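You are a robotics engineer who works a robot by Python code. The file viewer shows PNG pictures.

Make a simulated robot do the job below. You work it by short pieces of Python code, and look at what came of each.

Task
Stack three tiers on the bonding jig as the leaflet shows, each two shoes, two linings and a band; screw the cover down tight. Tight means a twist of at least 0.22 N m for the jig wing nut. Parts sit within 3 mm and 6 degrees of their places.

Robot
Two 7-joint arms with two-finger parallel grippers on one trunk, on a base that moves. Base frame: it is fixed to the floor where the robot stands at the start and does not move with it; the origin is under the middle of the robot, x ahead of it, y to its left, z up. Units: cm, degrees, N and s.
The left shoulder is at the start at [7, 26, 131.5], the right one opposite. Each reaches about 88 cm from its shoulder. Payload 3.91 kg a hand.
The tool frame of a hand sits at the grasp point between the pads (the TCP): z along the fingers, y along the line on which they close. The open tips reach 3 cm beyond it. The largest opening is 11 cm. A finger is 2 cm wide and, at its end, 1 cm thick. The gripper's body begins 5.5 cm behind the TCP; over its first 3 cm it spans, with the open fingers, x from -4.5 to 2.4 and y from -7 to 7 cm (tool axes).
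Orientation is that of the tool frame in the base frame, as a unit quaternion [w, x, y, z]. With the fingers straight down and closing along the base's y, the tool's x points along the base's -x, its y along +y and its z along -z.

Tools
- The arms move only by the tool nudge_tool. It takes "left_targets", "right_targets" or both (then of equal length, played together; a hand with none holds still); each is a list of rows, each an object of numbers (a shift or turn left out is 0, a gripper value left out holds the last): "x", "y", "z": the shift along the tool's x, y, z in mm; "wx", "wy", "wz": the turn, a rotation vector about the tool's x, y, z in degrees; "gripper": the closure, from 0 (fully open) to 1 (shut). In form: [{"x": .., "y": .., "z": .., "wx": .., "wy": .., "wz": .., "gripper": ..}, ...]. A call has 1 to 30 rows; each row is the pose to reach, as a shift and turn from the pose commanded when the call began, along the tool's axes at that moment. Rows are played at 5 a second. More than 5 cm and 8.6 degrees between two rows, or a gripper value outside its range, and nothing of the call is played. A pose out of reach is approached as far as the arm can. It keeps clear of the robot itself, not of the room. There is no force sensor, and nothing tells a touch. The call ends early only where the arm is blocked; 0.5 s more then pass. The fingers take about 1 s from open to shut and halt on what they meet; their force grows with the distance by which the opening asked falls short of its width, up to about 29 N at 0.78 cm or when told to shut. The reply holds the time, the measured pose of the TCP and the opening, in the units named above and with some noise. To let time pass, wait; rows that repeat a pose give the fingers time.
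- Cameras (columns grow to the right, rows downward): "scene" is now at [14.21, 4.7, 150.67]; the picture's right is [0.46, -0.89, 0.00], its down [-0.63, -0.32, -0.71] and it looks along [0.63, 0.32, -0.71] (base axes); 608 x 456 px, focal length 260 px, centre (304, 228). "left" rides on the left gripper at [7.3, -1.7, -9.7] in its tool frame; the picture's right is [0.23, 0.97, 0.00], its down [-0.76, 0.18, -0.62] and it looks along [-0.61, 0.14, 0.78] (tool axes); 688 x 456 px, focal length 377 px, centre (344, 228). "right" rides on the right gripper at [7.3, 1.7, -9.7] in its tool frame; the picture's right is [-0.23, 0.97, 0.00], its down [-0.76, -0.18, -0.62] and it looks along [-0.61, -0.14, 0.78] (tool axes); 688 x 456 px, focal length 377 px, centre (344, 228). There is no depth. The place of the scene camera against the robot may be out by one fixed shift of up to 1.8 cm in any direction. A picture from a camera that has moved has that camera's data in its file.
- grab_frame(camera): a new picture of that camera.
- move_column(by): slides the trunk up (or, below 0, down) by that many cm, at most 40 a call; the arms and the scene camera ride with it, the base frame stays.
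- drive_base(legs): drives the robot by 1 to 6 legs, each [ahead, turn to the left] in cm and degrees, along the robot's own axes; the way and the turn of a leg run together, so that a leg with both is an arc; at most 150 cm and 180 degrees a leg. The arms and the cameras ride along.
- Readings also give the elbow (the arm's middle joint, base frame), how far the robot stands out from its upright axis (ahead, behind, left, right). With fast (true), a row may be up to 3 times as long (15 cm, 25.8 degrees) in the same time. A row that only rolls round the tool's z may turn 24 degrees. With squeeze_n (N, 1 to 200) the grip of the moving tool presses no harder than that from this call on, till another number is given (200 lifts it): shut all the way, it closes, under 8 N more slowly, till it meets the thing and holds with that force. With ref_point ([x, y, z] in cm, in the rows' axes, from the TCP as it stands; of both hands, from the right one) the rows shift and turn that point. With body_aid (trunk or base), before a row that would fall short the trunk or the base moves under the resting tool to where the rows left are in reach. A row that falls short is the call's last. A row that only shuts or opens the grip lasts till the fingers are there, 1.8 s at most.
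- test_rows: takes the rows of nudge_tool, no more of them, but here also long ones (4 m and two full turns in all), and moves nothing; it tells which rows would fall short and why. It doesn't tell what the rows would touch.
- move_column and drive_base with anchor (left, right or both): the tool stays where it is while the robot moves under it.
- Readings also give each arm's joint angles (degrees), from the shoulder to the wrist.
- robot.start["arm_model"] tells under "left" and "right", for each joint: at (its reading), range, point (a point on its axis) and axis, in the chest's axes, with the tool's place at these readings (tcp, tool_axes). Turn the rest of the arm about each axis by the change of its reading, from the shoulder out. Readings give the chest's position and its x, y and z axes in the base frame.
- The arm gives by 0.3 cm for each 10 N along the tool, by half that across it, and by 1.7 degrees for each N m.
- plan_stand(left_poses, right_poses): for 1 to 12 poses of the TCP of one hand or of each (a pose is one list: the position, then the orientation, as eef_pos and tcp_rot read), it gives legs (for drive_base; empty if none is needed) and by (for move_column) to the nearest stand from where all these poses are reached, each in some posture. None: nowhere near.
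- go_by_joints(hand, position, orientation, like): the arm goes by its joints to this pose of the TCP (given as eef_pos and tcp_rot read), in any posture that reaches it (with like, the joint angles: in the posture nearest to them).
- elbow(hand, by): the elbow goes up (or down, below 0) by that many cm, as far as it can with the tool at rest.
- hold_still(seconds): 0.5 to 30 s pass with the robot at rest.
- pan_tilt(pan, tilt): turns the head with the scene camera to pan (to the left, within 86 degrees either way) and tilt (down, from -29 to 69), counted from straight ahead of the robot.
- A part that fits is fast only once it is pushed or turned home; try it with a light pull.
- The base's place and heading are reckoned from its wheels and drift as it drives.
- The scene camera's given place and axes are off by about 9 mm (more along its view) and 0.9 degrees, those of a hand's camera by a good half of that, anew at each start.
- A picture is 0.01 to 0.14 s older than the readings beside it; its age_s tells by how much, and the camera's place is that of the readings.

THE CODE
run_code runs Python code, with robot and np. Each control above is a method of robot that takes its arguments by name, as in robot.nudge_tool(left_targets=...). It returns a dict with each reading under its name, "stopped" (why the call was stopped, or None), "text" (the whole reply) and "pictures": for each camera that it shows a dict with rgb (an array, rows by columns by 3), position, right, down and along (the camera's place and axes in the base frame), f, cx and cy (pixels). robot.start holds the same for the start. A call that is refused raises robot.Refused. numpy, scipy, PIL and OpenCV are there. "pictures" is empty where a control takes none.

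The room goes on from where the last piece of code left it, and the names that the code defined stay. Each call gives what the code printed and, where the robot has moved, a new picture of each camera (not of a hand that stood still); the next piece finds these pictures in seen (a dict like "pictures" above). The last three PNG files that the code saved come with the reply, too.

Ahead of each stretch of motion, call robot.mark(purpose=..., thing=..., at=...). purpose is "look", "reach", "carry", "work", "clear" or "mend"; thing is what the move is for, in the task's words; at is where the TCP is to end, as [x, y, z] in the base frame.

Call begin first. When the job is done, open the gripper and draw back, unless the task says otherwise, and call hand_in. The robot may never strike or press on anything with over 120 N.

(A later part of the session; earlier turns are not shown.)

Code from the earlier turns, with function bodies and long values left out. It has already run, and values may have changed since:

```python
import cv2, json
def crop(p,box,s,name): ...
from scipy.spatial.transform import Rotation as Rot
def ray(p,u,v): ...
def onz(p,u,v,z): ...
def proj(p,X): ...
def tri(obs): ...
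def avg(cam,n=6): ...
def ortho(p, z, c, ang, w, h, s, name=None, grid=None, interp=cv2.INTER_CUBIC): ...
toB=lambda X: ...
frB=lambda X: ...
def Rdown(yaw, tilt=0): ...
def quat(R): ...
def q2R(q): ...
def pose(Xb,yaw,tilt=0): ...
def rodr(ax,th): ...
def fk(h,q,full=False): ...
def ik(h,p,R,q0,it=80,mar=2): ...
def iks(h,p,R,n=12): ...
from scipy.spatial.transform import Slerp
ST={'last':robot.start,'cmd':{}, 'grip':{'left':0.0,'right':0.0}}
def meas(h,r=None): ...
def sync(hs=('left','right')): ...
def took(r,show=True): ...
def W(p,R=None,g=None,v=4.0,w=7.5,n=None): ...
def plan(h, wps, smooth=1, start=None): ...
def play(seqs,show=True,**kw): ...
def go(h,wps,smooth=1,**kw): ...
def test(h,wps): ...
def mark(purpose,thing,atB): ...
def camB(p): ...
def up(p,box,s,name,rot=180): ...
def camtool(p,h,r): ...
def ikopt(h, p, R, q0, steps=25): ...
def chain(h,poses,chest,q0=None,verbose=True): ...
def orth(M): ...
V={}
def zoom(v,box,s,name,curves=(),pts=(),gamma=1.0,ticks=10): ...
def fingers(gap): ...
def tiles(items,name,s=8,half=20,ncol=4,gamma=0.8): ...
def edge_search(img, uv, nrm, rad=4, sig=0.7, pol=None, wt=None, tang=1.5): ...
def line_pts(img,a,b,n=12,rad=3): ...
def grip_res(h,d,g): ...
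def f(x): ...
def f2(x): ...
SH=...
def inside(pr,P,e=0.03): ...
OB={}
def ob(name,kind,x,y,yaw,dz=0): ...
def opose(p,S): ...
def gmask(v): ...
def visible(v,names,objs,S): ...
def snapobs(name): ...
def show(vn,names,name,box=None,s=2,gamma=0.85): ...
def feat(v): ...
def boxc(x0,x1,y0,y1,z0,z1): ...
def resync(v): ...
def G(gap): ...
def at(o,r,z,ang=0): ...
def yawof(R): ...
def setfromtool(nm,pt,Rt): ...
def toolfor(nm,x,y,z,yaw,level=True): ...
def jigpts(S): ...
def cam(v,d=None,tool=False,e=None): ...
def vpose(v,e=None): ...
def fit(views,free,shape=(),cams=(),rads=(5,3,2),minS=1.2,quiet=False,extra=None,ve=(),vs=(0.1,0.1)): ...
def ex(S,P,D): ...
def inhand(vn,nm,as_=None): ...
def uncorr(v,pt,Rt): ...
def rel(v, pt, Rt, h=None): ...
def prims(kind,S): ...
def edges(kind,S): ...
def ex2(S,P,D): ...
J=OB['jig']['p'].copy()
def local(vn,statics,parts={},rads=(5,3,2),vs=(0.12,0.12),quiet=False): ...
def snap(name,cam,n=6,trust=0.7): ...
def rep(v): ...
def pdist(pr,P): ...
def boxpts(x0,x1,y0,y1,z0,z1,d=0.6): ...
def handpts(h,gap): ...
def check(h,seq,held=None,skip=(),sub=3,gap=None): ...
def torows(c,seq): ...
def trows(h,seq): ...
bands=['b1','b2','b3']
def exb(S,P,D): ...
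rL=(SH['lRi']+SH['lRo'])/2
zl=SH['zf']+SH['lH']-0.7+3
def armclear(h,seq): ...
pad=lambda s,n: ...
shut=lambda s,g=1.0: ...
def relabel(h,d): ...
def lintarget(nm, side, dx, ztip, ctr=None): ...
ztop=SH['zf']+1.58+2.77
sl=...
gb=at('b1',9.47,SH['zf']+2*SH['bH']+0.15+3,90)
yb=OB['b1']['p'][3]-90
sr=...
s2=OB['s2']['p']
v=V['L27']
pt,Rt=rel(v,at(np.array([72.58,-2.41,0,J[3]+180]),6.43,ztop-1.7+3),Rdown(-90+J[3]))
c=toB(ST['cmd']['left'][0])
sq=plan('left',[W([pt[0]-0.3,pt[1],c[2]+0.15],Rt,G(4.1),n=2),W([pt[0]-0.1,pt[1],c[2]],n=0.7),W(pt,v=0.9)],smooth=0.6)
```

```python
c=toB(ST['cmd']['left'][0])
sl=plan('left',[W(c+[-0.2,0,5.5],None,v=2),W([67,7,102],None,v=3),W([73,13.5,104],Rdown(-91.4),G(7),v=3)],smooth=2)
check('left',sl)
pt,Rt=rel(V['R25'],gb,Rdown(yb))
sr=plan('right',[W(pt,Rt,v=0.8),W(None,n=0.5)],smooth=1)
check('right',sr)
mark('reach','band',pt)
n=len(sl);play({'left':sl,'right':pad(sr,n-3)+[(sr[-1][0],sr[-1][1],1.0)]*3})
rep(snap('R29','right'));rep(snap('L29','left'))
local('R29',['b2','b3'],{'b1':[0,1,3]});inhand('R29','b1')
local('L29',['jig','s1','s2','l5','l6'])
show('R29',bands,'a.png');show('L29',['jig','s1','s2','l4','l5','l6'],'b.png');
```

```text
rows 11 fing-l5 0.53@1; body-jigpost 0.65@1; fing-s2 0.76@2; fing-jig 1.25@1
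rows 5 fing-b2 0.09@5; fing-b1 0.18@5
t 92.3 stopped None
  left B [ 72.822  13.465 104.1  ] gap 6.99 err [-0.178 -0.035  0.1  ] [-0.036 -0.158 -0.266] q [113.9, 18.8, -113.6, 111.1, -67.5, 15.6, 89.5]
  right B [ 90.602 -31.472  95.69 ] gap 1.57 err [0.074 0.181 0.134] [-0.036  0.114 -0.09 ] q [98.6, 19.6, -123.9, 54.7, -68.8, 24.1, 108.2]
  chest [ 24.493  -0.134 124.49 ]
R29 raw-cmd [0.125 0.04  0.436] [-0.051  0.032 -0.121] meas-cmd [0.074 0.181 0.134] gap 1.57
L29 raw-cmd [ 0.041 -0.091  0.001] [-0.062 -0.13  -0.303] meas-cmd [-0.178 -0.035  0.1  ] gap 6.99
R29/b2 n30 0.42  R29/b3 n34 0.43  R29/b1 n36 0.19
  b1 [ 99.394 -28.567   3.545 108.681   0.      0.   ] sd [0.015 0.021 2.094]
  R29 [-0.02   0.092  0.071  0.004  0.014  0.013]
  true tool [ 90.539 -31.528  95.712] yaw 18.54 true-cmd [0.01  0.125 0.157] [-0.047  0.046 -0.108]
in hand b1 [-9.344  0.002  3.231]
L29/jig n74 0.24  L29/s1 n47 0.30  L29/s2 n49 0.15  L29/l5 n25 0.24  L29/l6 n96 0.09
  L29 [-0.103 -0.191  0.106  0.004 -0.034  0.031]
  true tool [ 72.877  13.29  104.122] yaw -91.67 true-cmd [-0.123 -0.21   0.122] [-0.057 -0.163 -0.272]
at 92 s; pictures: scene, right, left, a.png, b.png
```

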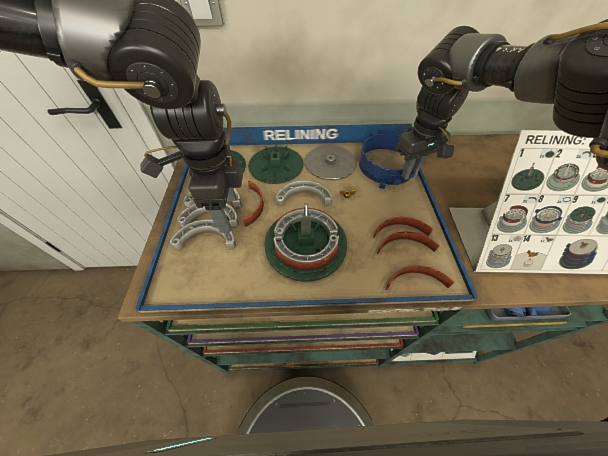

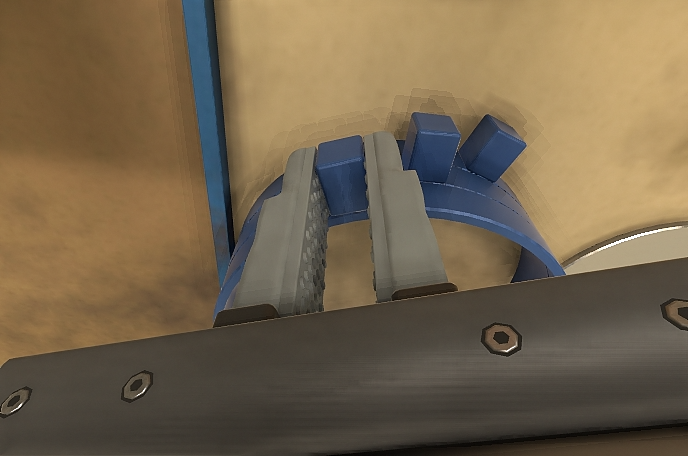

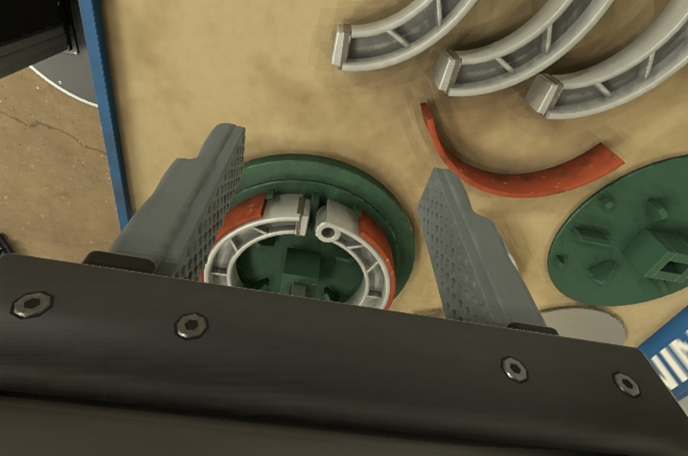

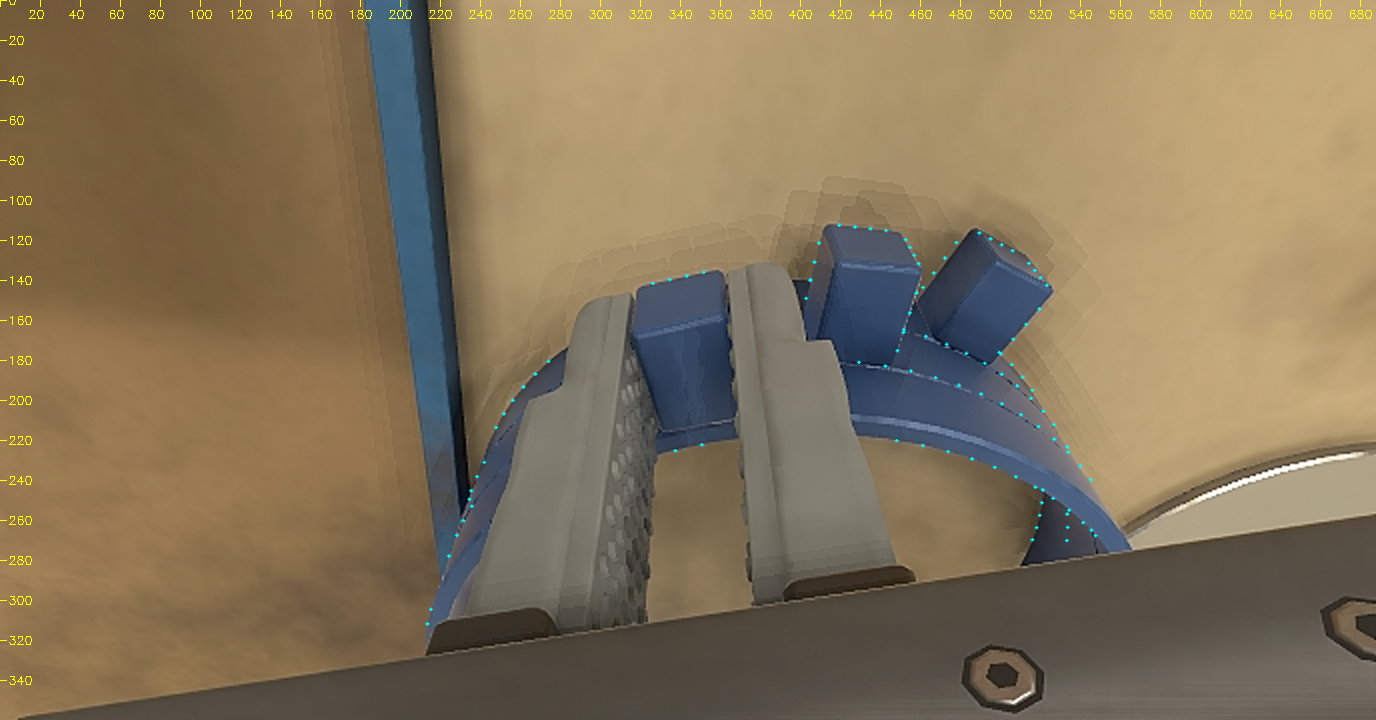

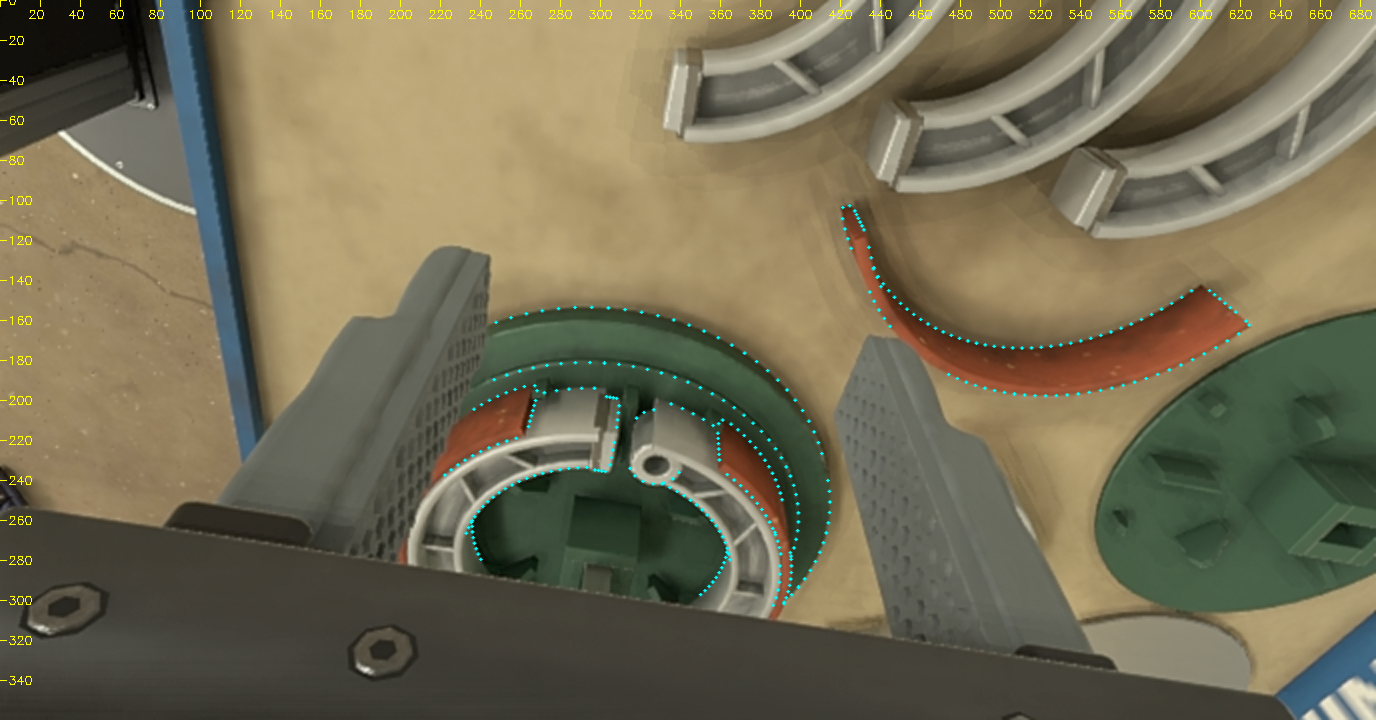

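```python
OB['l5']['p'][3]=179.6
c=toB(ST['cmd']['right'][0])
mark('carry','band',[72.4,-11.8,93.7])
go('right',[W(c+[0,0,1],None,v=0.7),W(c+[-0.5,0.5,6],None,v=2)],smooth=1)
rep(snap('R30','right'));snap('S30','scene');setfromtool('b1',*vpose(V['R30']));print(OB['b1']['p'])
show('R30',bands,'a.png');show('S30',bands,'b.png',(350,100,450,195),9);
```

```text
t 93.8 stopped None
  left B [ 72.851  13.43  104.06 ] gap 6.99 err [-0.149 -0.07   0.06 ] [-0.036 -0.158 -0.266] q [113.9, 18.7, -113.5, 111.2, -67.6, 15.5, 89.6]
  right B [ 90.224 -31.117 101.84 ] gap 1.57 err [0.195 0.036 0.284] [-0.151  0.12  -0.09 ] q [104.6, 20.5, -121.8, 58.0, -74.6, 25.4, 108.2]
  chest [ 24.503  -0.357 124.43 ]
R30 raw-cmd [0.279 0.025 0.238] [-0.072  0.17  -0.074] meas-cmd [0.195 0.036 0.284] gap 1.57
[ 98.946 -28.18    9.446 108.715  -0.026   0.124]
at 94 s; pictures: scene, right, a.png, b.png
```

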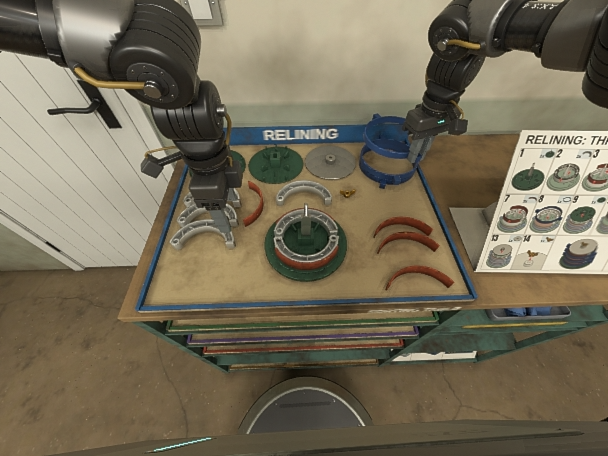

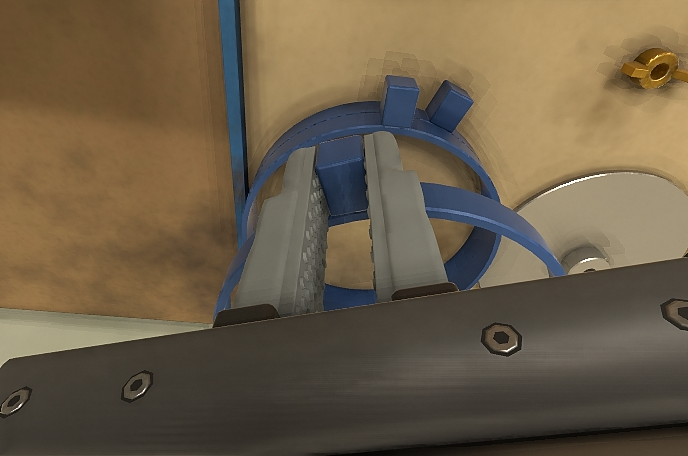

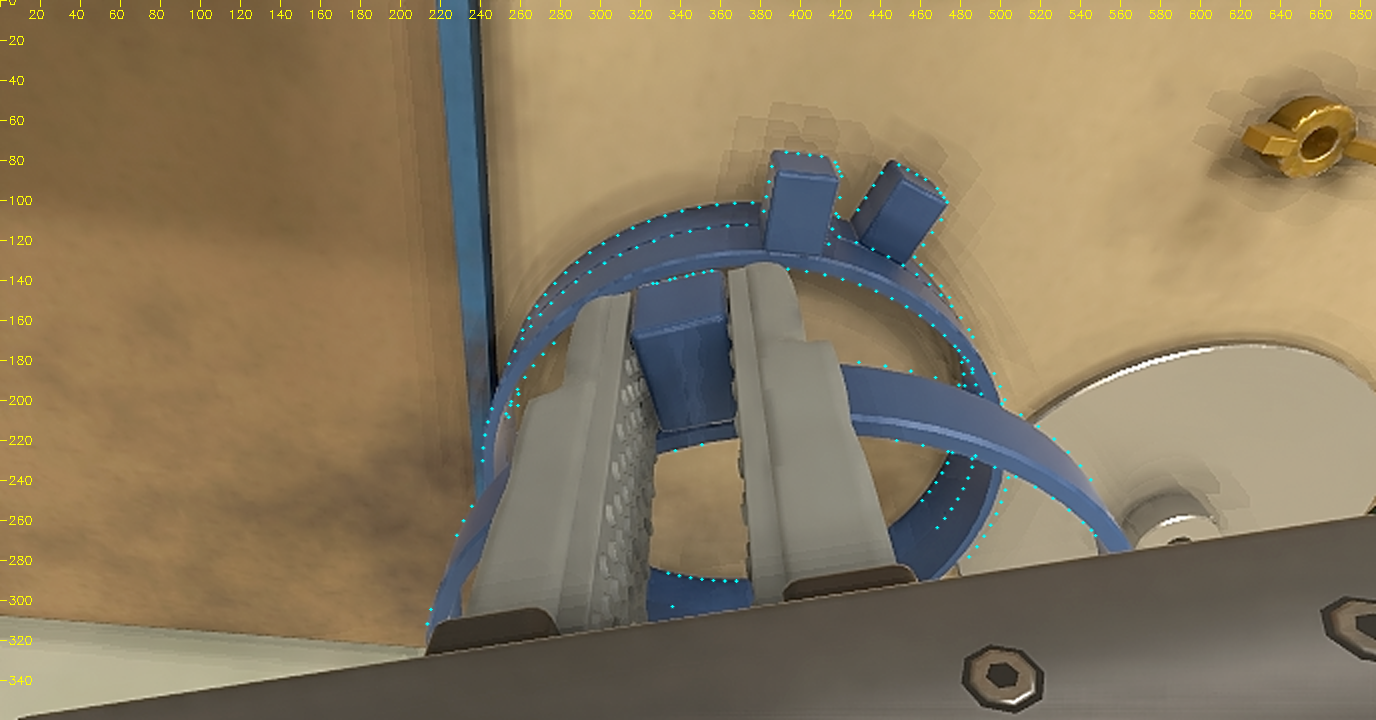

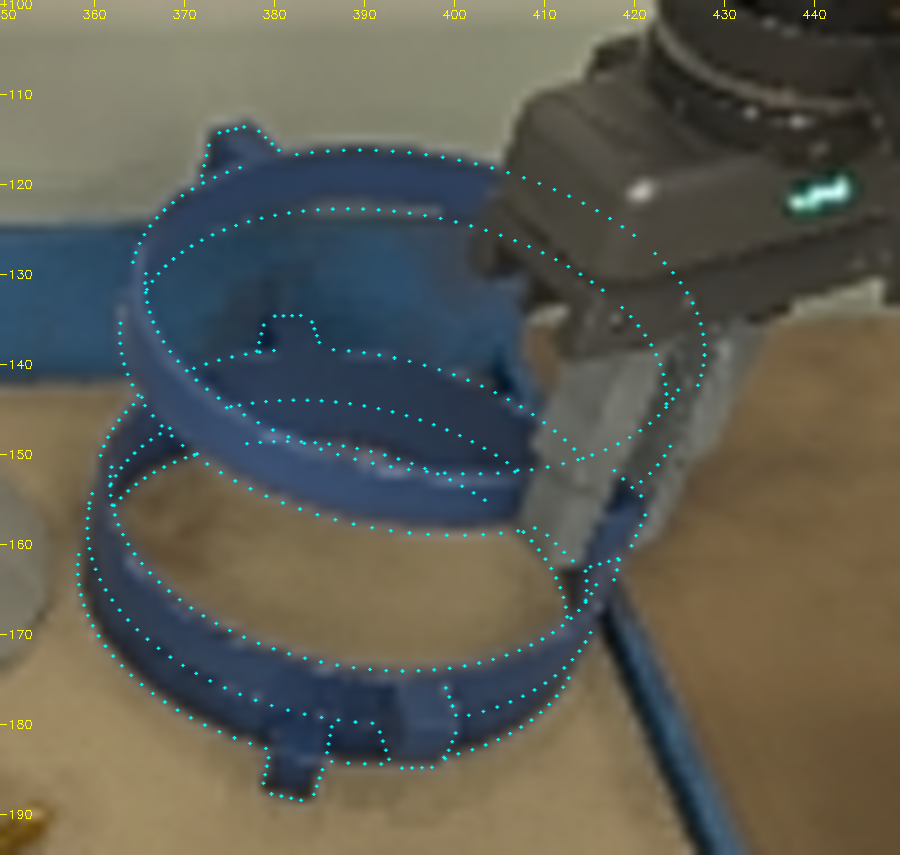

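```python
CT=np.array([72.6,-2.44])
pt,Rt=toolfor('b1',CT[0],CT[1],ztop+0.6,J[3]+180);print(pt,yawof(Rt))
sq=plan('right',[W([87,-27,107.3],Rdown(35),v=3),W([77,-15,107.6],Rdown(78),v=3.5),W([pt[0],pt[1],107],Rt,v=3),W(pt+[0,0,2],v=3),W(pt,v=1),W(None,n=1)],smooth=2)
check('right',sq,'b1');assert trows('right',sq);armclear('right',sq)
```

```text
[ 72.347 -11.773  97.117] 88.5018720379942
rows 18 held-l4 0.73@17; held-l5 0.73@17; held-s1 0.81@17; held-s2 0.83@18; fing-s1 1.33@18; fing-s2 1.38@18; held-jigpost 1.47@10
every row is in reach
arm axis to leaflet 16.1 q [ 109.   13. -121.  109.  -59.    9.   95.] margin 25
at 94 s; pictures: scene
```

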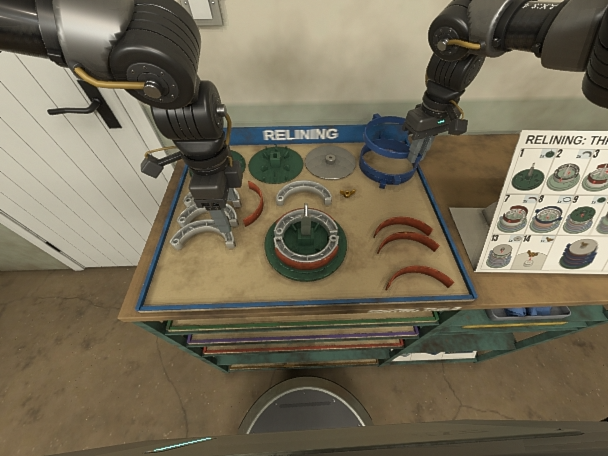

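```python
play({'right':sq})
rep(snap('R31','right'));rep(snap('L31','left'));snap('S31','scene');setfromtool('b1',*vpose(V['R31']))
local('R31',['jig','s1','s2','l4','l5']);setfromtool('b1',*vpose(V['R31']));print(OB['b1']['p'])
V['L31']['e']=V['L29']['e'].copy()
show('R31',['b1','jig','s1','s2','l4','l5'],'a.png',(100,60,600,340),3);show('L31',['b1','jig','s1','s2','l4','l5'],'b.png',(180,130,430,320),6);show('S31',['b1','jig','s1','s2','l4','l5'],'c.png',(250,185,360,290),10);
```

```text
t 97.6 stopped None
  left B [ 72.827  13.451 104.07 ] gap 6.99 err [-0.173 -0.049  0.07 ] [-0.036 -0.158 -0.266] q [114.0, 18.7, -113.5, 111.2, -67.6, 15.6, 89.6]
  right B [ 72.454 -11.679  97.14 ] gap 1.57 err [0.107 0.094 0.023] [-0.167 -0.396  0.087] q [106.3, 13.3, -116.6, 108.5, -64.0, 7.5, 94.4]
  chest [ 24.559  -0.305 124.36 ]
R31 raw-cmd [0.267 0.062 0.302] [-0.16  -0.587  0.167] meas-cmd [0.107 0.094 0.023] gap 1.57
L31 raw-cmd [ 0.042 -0.108 -0.024] [-0.01  -0.166 -0.245] meas-cmd [-0.173 -0.049  0.07 ] gap 6.99
R31/jig n75 0.22  R31/s1 n8 0.61  R31/s2 n21 0.17  R31/l5 n21 0.40
  R31 [-0.009  0.061 -0.099  0.009  0.037  0.005]
  true tool [ 72.394 -11.689  97.067] yaw 88.68 true-cmd [ 0.047  0.084 -0.051] [-0.151 -0.55   0.173]
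[ 72.651  -2.364   4.877 178.813  -0.151  -0.551]
at 98 s; pictures: scene, right, a.png, b.png, c.png
```

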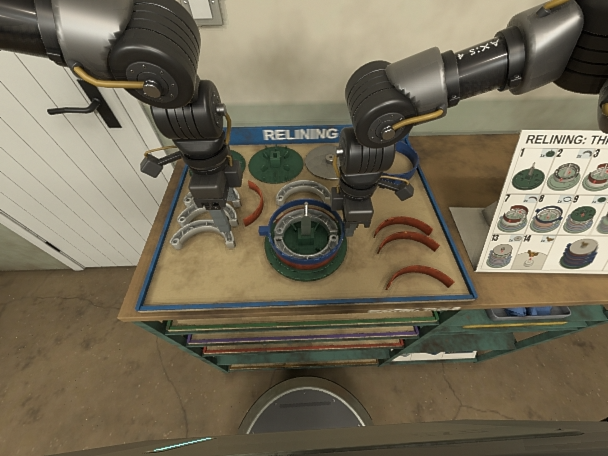

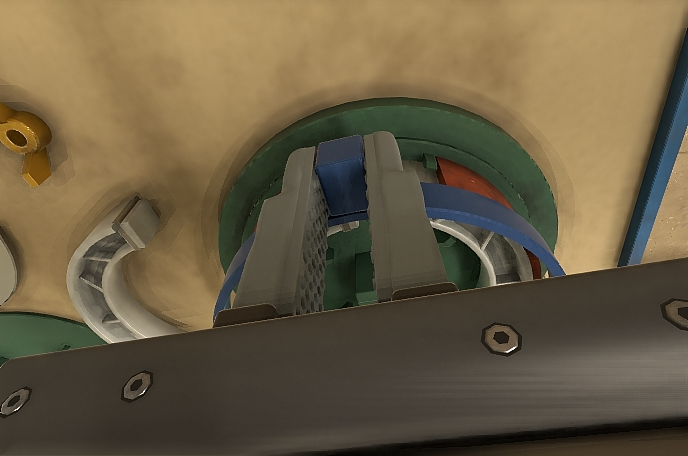

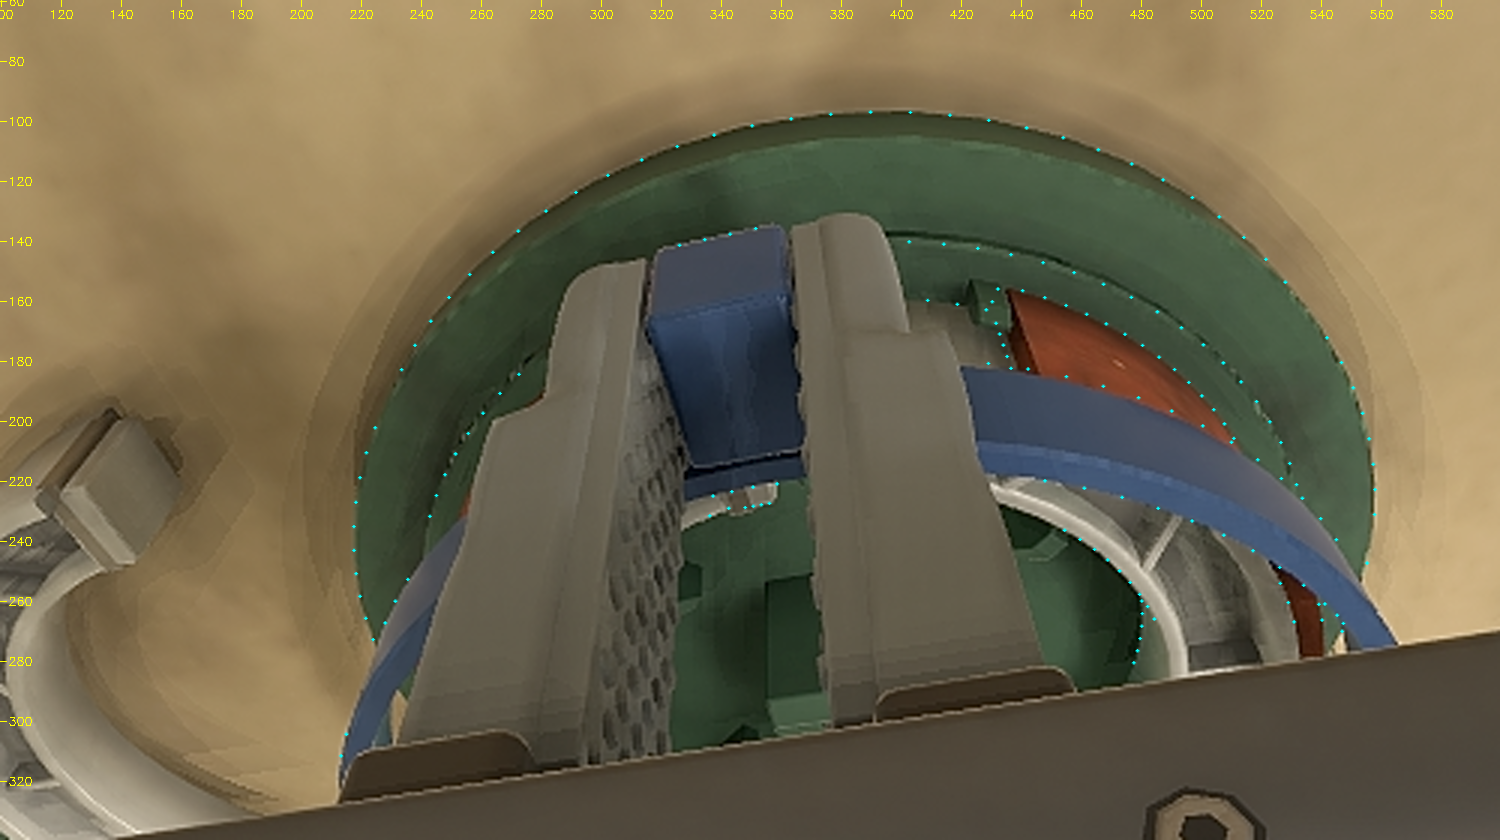

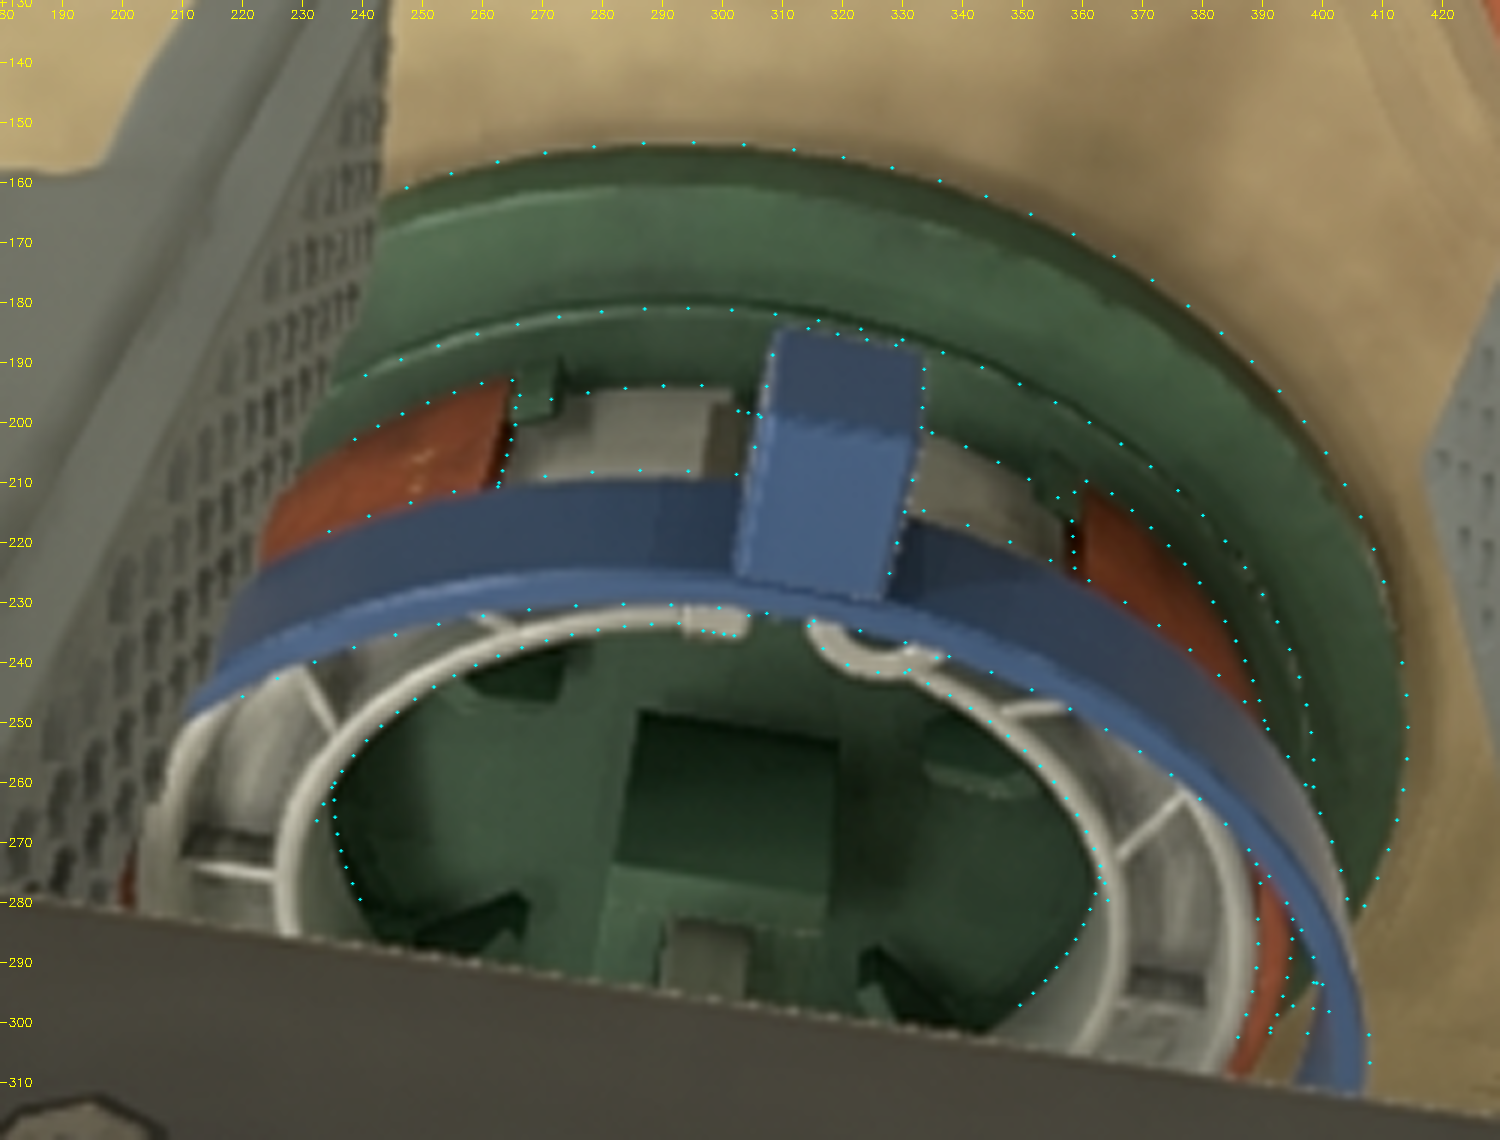

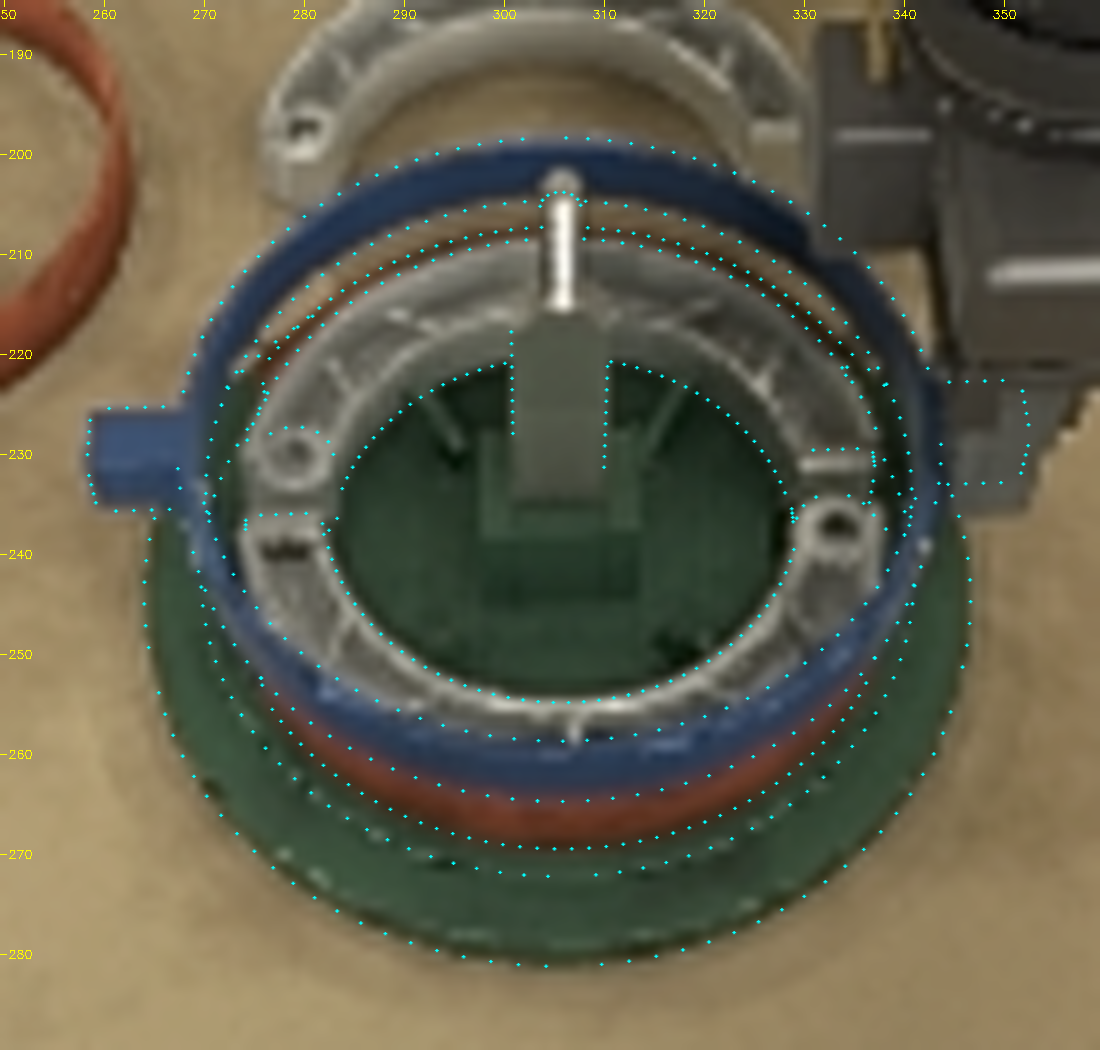

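```python
SH['tH']=14.4
def scmask(vn,rects):
    m=np.zeros((456,608),np.uint8)
    for r in rects: cv2.rectangle(m,r[:2],r[2:],1,-1)
    V[vn]['mask']=m
scmask('S31',[(329,150,380,226),(342,150,380,240)])
T1=['b1','jig','s1','s2','l4','l5']
fit({'R31':T1+['s6'],'L31':T1+['l6'],'S31':T1},{'b1':[0,1,2,3,4,5],'l4':[0,1,3],'l5':[0,1,3],'s1':[0,1,3],'s2':[0,1,3]},ve=['R31','L31'],rads=(3,2,1.5))
print(vpose(V['R31'])[0])
```

```text
R31/b1 n35 0.44  R31/jig n76 0.24  R31/s1 n7 0.82  R31/s2 n20 0.15  R31/l5 n23 0.08  R31/s6 n75 0.19  L31/b1 n79 0.45  L31/jig n67 0.33  L31/s1 n42 0.21  L31/s2 n41 0.13  L31/l4 n28 0.17  L31/l5 n13 0.21  L31/l6 n96 0.10  S31/b1 n181 0.28  S31/jig n102 0.17  S31/s1 n95 0.14  S31/s2 n60 0.22  S31/l4 n26 0.99  S31/l5 n47 0.15
  b1 [ 72.711  -2.365   4.86  178.953  -0.209  -0.857] sd [0.017 0.02  0.018 0.14  0.204 0.207]
  l4 [72.515 -2.439  1.56  -3.172  0.     0.   ] sd [0.032 0.047 0.399]
  l5 [ 72.706  -2.406   1.56  180.398   0.      0.   ] sd [0.014 0.019 0.194]
  s1 [72.561 -2.485  1.58  -1.408  0.     0.   ] sd [0.017 0.019 0.306]
  s2 [ 72.666  -2.42    1.58  178.856   0.      0.   ] sd [0.013 0.017 0.485]
  R31 [-0.     0.069 -0.104 -0.02   0.146 -0.077]
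  L31 [-0.032 -0.192  0.042  0.021  0.008  0.05 ]
[ 72.403 -11.681  97.062]
at 98 s; pictures: none, as the robot has not moved
```

```python
inhand('R31','b1')
pt,Rt=rel(V['R31'],*toolfor('b1',72.61,-2.42,ztop-0.75,J[3]+180));
Rt=Slerp([0,1],Rot.from_matrix([V['R31']['cmd'][1],Rt]))(0.6).as_matrix();print(pt,yawof(Rt),V['R31']['cmd'][0])
mark('work','band',pt-[0,0,2])
go('right',[W(pt+[0,0,1.1],Rt,n=1.5),W(pt,v=0.4),W(None,n=1)],smooth=0.6)
rep(snap('R32','right',4,trust=0.4));rep(snap('L32','left',4));snap('S32','scene',4);setfromtool('b1',*vpose(V['R32']))
V['L32']['e']=V['L31']['e'].copy();scmask('S32',[(329,150,380,228),(342,150,380,242)])
fit({'R32':T1+['s6'],'L32':T1+['l6'],'S32':T1},{'b1':[0,1,2,3,4,5]},ve=['R32','L32'],rads=(4,2))
show('L32',T1,'b.png',(180,130,430,320),6);
```

```text
in hand b1 [-9.338 -0.043  3.238]
[ 72.243 -11.839  95.828] 88.31460281212873 [ 72.347 -11.773  97.117]
t 98.9 stopped None
  left B [ 72.832  13.438 104.07 ] gap 6.99 err [-0.168 -0.062  0.07 ] [-0.036 -0.158 -0.266] q [114.0, 18.7, -113.5, 111.2, -67.6, 15.6, 89.6]
  right B [ 72.296 -11.762  95.91 ] gap 1.57 err [0.053 0.077 0.082] [-0.151 -0.278 -0.044] q [104.8, 13.3, -117.0, 107.9, -63.7, 6.9, 94.2]
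  chest [ 24.564  -0.319 124.36 ]
R32 raw-cmd [0.092 0.101 0.384] [-0.193 -0.202 -0.126] meas-cmd [0.053 0.077 0.082] gap 1.57
L32 raw-cmd [ 0.038 -0.116 -0.025] [-0.003 -0.167 -0.246] meas-cmd [-0.168 -0.062  0.07 ] gap 6.99
R32/b1 n37 0.37  R32/jig n64 0.18  R32/s1 n9 0.45  R32/s2 n9 0.11  R32/l5 n21 0.28  R32/s6 n61 0.18  L32/b1 n84 0.33  L32/jig n63 0.28  L32/s1 n45 0.23  L32/s2 n42 0.11  L32/l4 n29 0.25  L32/l5 n10 0.25  L32/l6 n96 0.11  S32/b1 n151 0.35  S32/jig n108 0.17  S32/s1 n92 0.41  S32/s2 n60 0.23  S32/l4 n39 0.51  S32/l5 n59 0.44
  b1 [ 72.595  -2.514   3.723 178.212  -0.219   0.229] sd [0.015 0.022 0.018 0.13  0.216 0.212]
  R32 [-0.014 -0.047 -0.028  0.005  0.046 -0.095]
  L32 [-0.043 -0.206  0.05   0.002  0.001  0.044]
at 99 s; pictures: scene, right, b.png
```

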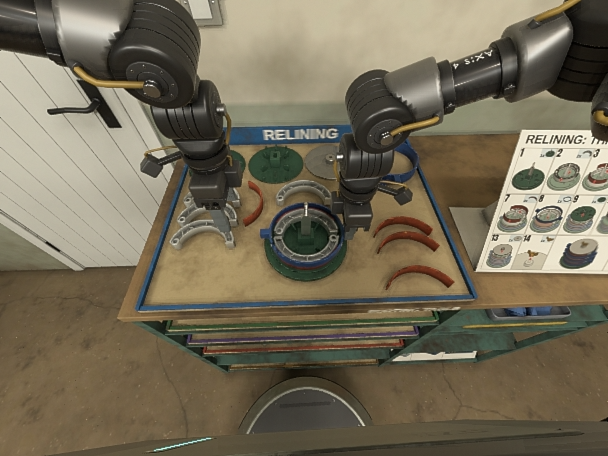

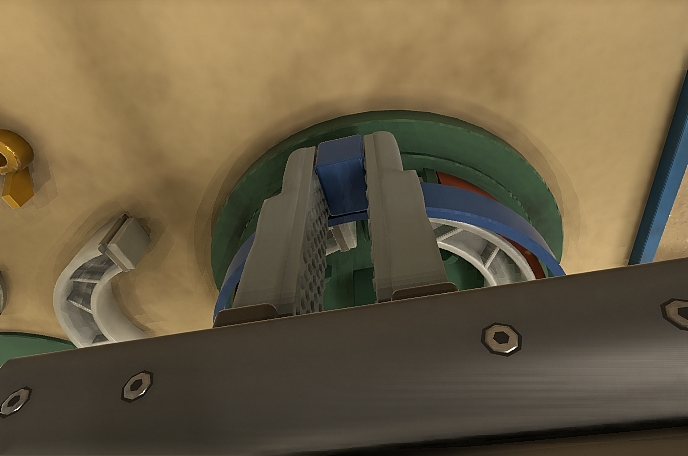

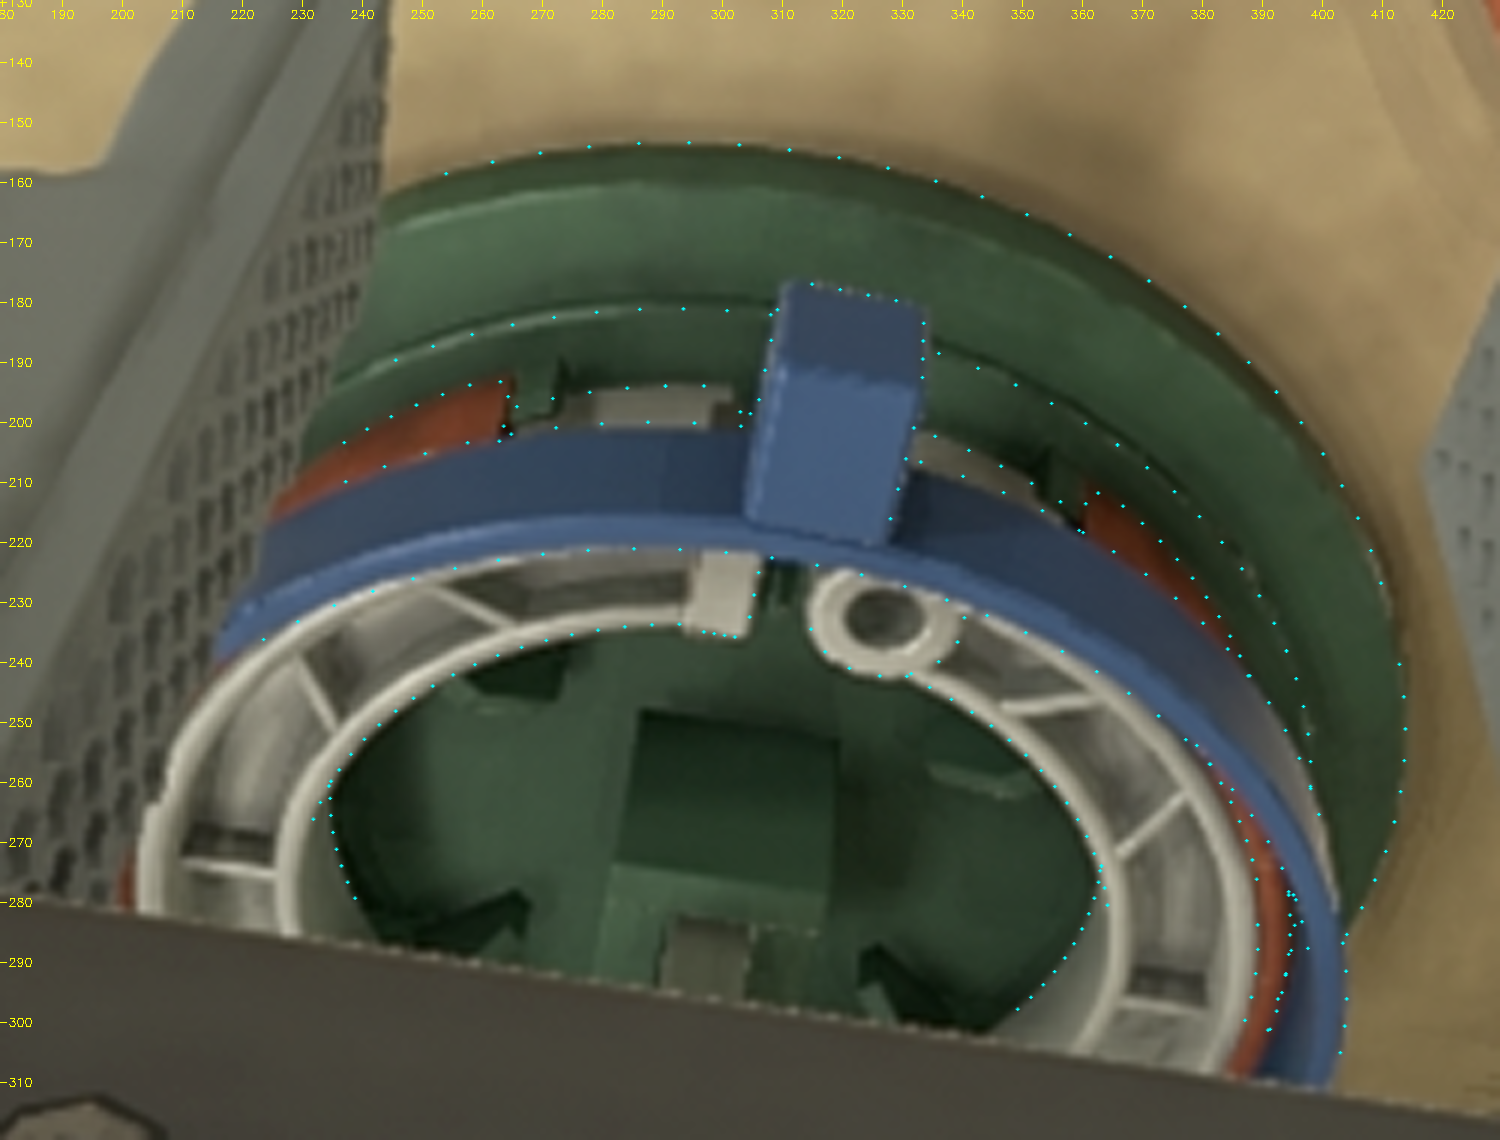

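```python
c=toB(ST['cmd']['right'][0])
go('right',[W(c+[0,0.08,-0.8],None,v=0.6),W(c+[0,0.1,-2.32],None,v=0.5),W(None,n=1)],smooth=0.6)
rep(snap('R33','right',4,trust=0.4));rep(snap('L33','left',4));snap('S33','scene',4);setfromtool('b1',*vpose(V['R33']))
V['L33']['e']=V['L31']['e'].copy();scmask('S33',[(329,150,380,232),(341,150,380,246)])
fit({'R33':T1+['s6'],'L33':T1+['l6'],'S33':T1},{'b1':[0,1,2,3,4,5]},ve=['R33','L33'],rads=(4,2))
show('L33',T1,'b.png',(180,130,430,320),6);
```

```text
t 100.2 stopped None
  left B [ 72.828  13.429 104.08 ] gap 6.99 err [-0.172 -0.071  0.08 ] [-0.036 -0.158 -0.266] q [114.0, 18.7, -113.5, 111.2, -67.6, 15.6, 89.6]
  right B [ 72.383 -11.593  93.56 ] gap 1.57 err [0.139 0.146 0.052] [-0.09  -0.375 -0.044] q [102.1, 12.8, -118.0, 106.3, -62.8, 4.6, 93.1]
  chest [ 24.551  -0.324 124.37 ]
R33 raw-cmd [0.229 0.14  0.323] [-0.108 -0.178 -0.191] meas-cmd [0.139 0.146 0.052] gap 1.57
L33 raw-cmd [ 0.036 -0.125 -0.015] [ 0.    -0.178 -0.246] meas-cmd [-0.172 -0.071  0.08 ] gap 6.99
R33/b1 n35 0.56  R33/jig n55 0.29  R33/s1 n17 0.40  R33/l5 n8 0.13  R33/s6 n51 0.24  L33/b1 n82 0.23  L33/jig n57 0.23  L33/s1 n43 0.22  L33/s2 n40 0.11  L33/l4 n29 0.45  L33/l5 n13 0.35  L33/l6 n96 0.12  S33/b1 n127 0.17  S33/jig n126 0.22  S33/s1 n83 0.10  S33/s2 n62 0.22  S33/l4 n38 1.10  S33/l5 n57 0.07
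  b1 [ 72.724  -2.359   1.513 178.122   0.309  -0.137] sd [0.018 0.023 0.018 0.141 0.232 0.27 ]
  R33 [ 0.018 -0.06   0.053  0.054 -0.097 -0.093]
  L33 [-0.046 -0.194  0.03  -0.016 -0.032  0.025]
at 100 s; pictures: scene, right, b.png
```

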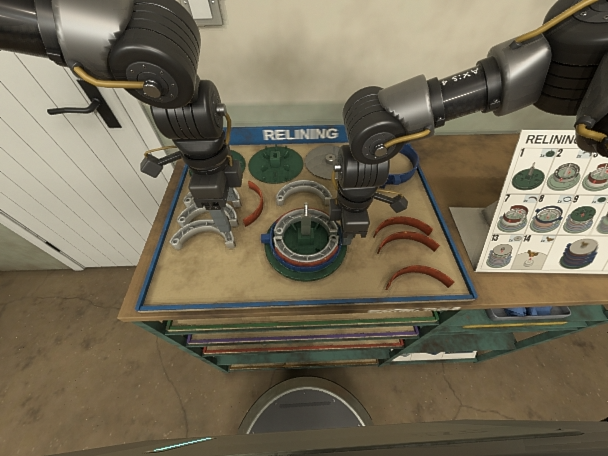

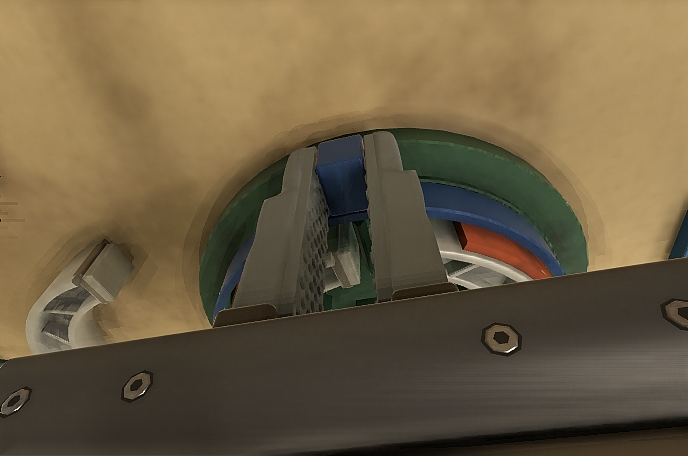

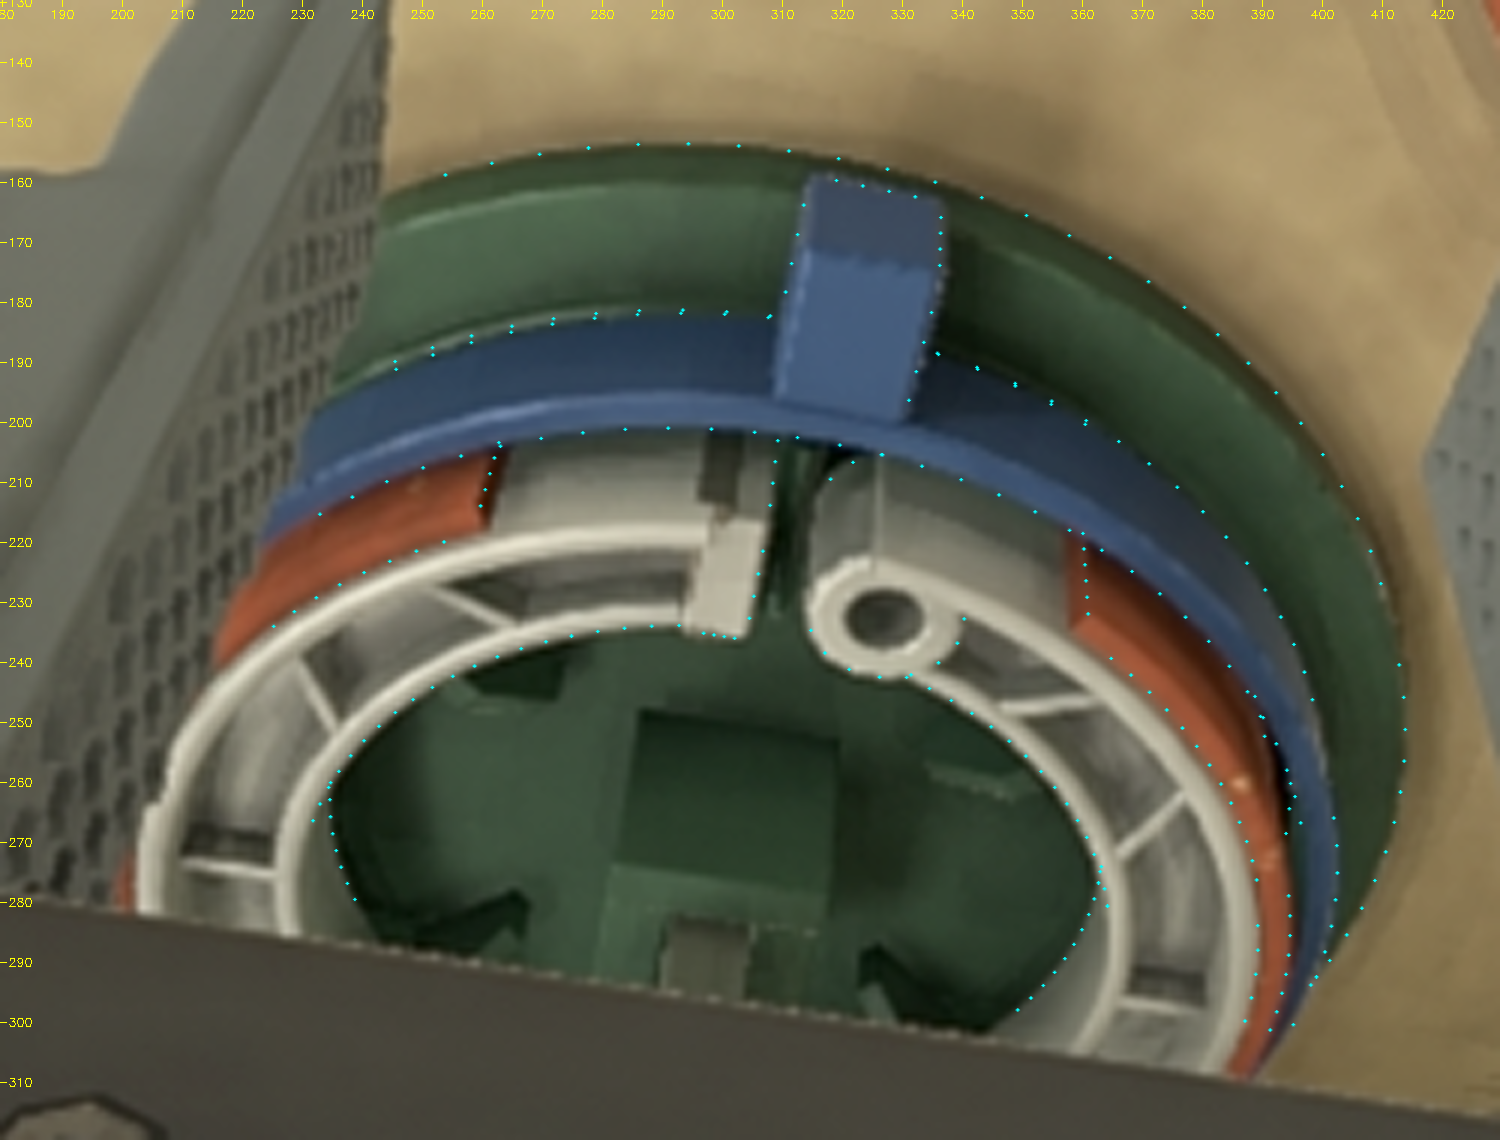

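```python
OB['l4']['p'][3]=-1.3;OB['l5']['p'][3]=179.5
c=toB(ST['cmd']['right'][0])
go('right',[W(c+[-0.13,-0.03,0.05],None,n=1)],smooth=0,show=False)
mark('clear','band',c+[0,0,5])
go('right',[W(None,None,G(3.2),n=1)],smooth=0,show=False)
OB['b1']['p']=np.array([72.6,-2.39,1.55,178.2,0,0])
OB['p1']['p'][3]=-1.4;OB['p2']['p'][3]=88.6;SH['dT']=0.42
def tipto(tip,R): return np.array(tip,float)-3*R[:,2]
Rp=Rdown(-181.4,-25)
gp=tipto([*OB['p1']['p'][:2],SH['zf']+SH['dT']+1.1],Rp);print(gp,Rp[:,2])
sl=plan('left',[W([86,19,104],Rdown(-140,-8),G(6),w=8),W(gp+[-0.5,0,6],Rp,G(5.6),w=8),W(gp+[0,0,4],v=1.5),W(None,n=0.5)],smooth=2)
gr=at('l3',rL,zl+0.1)
sr=plan('right',[W(c+[0,-0.4,4.5],None,v=2),W([75,-21,100],Rdown(88.75),G(2.0),v=2.5),W(gr+[0,0,3],v=2),W(None,n=0.5)],smooth=2)
check('left',sl);check('right',sr);trows('left',sl);trows('right',sr);armclear('right',sr)
```

```text
[100.219  22.44   93.155] [ 0.422 -0.01  -0.906]
rows 16 
rows 12 fing-b1 0.17@1; fing-jig 0.34@1; fing-s1 1.06@1; fing-s2 1.22@1; fing-l5 1.35@1; fing-l4 1.42@1
every row is in reach
every row is in reach
arm axis to leaflet 13.7 q [ 108.   30. -124.  103.  -63.   10.   71.] margin 21
at 102 s; pictures: scene, right
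```

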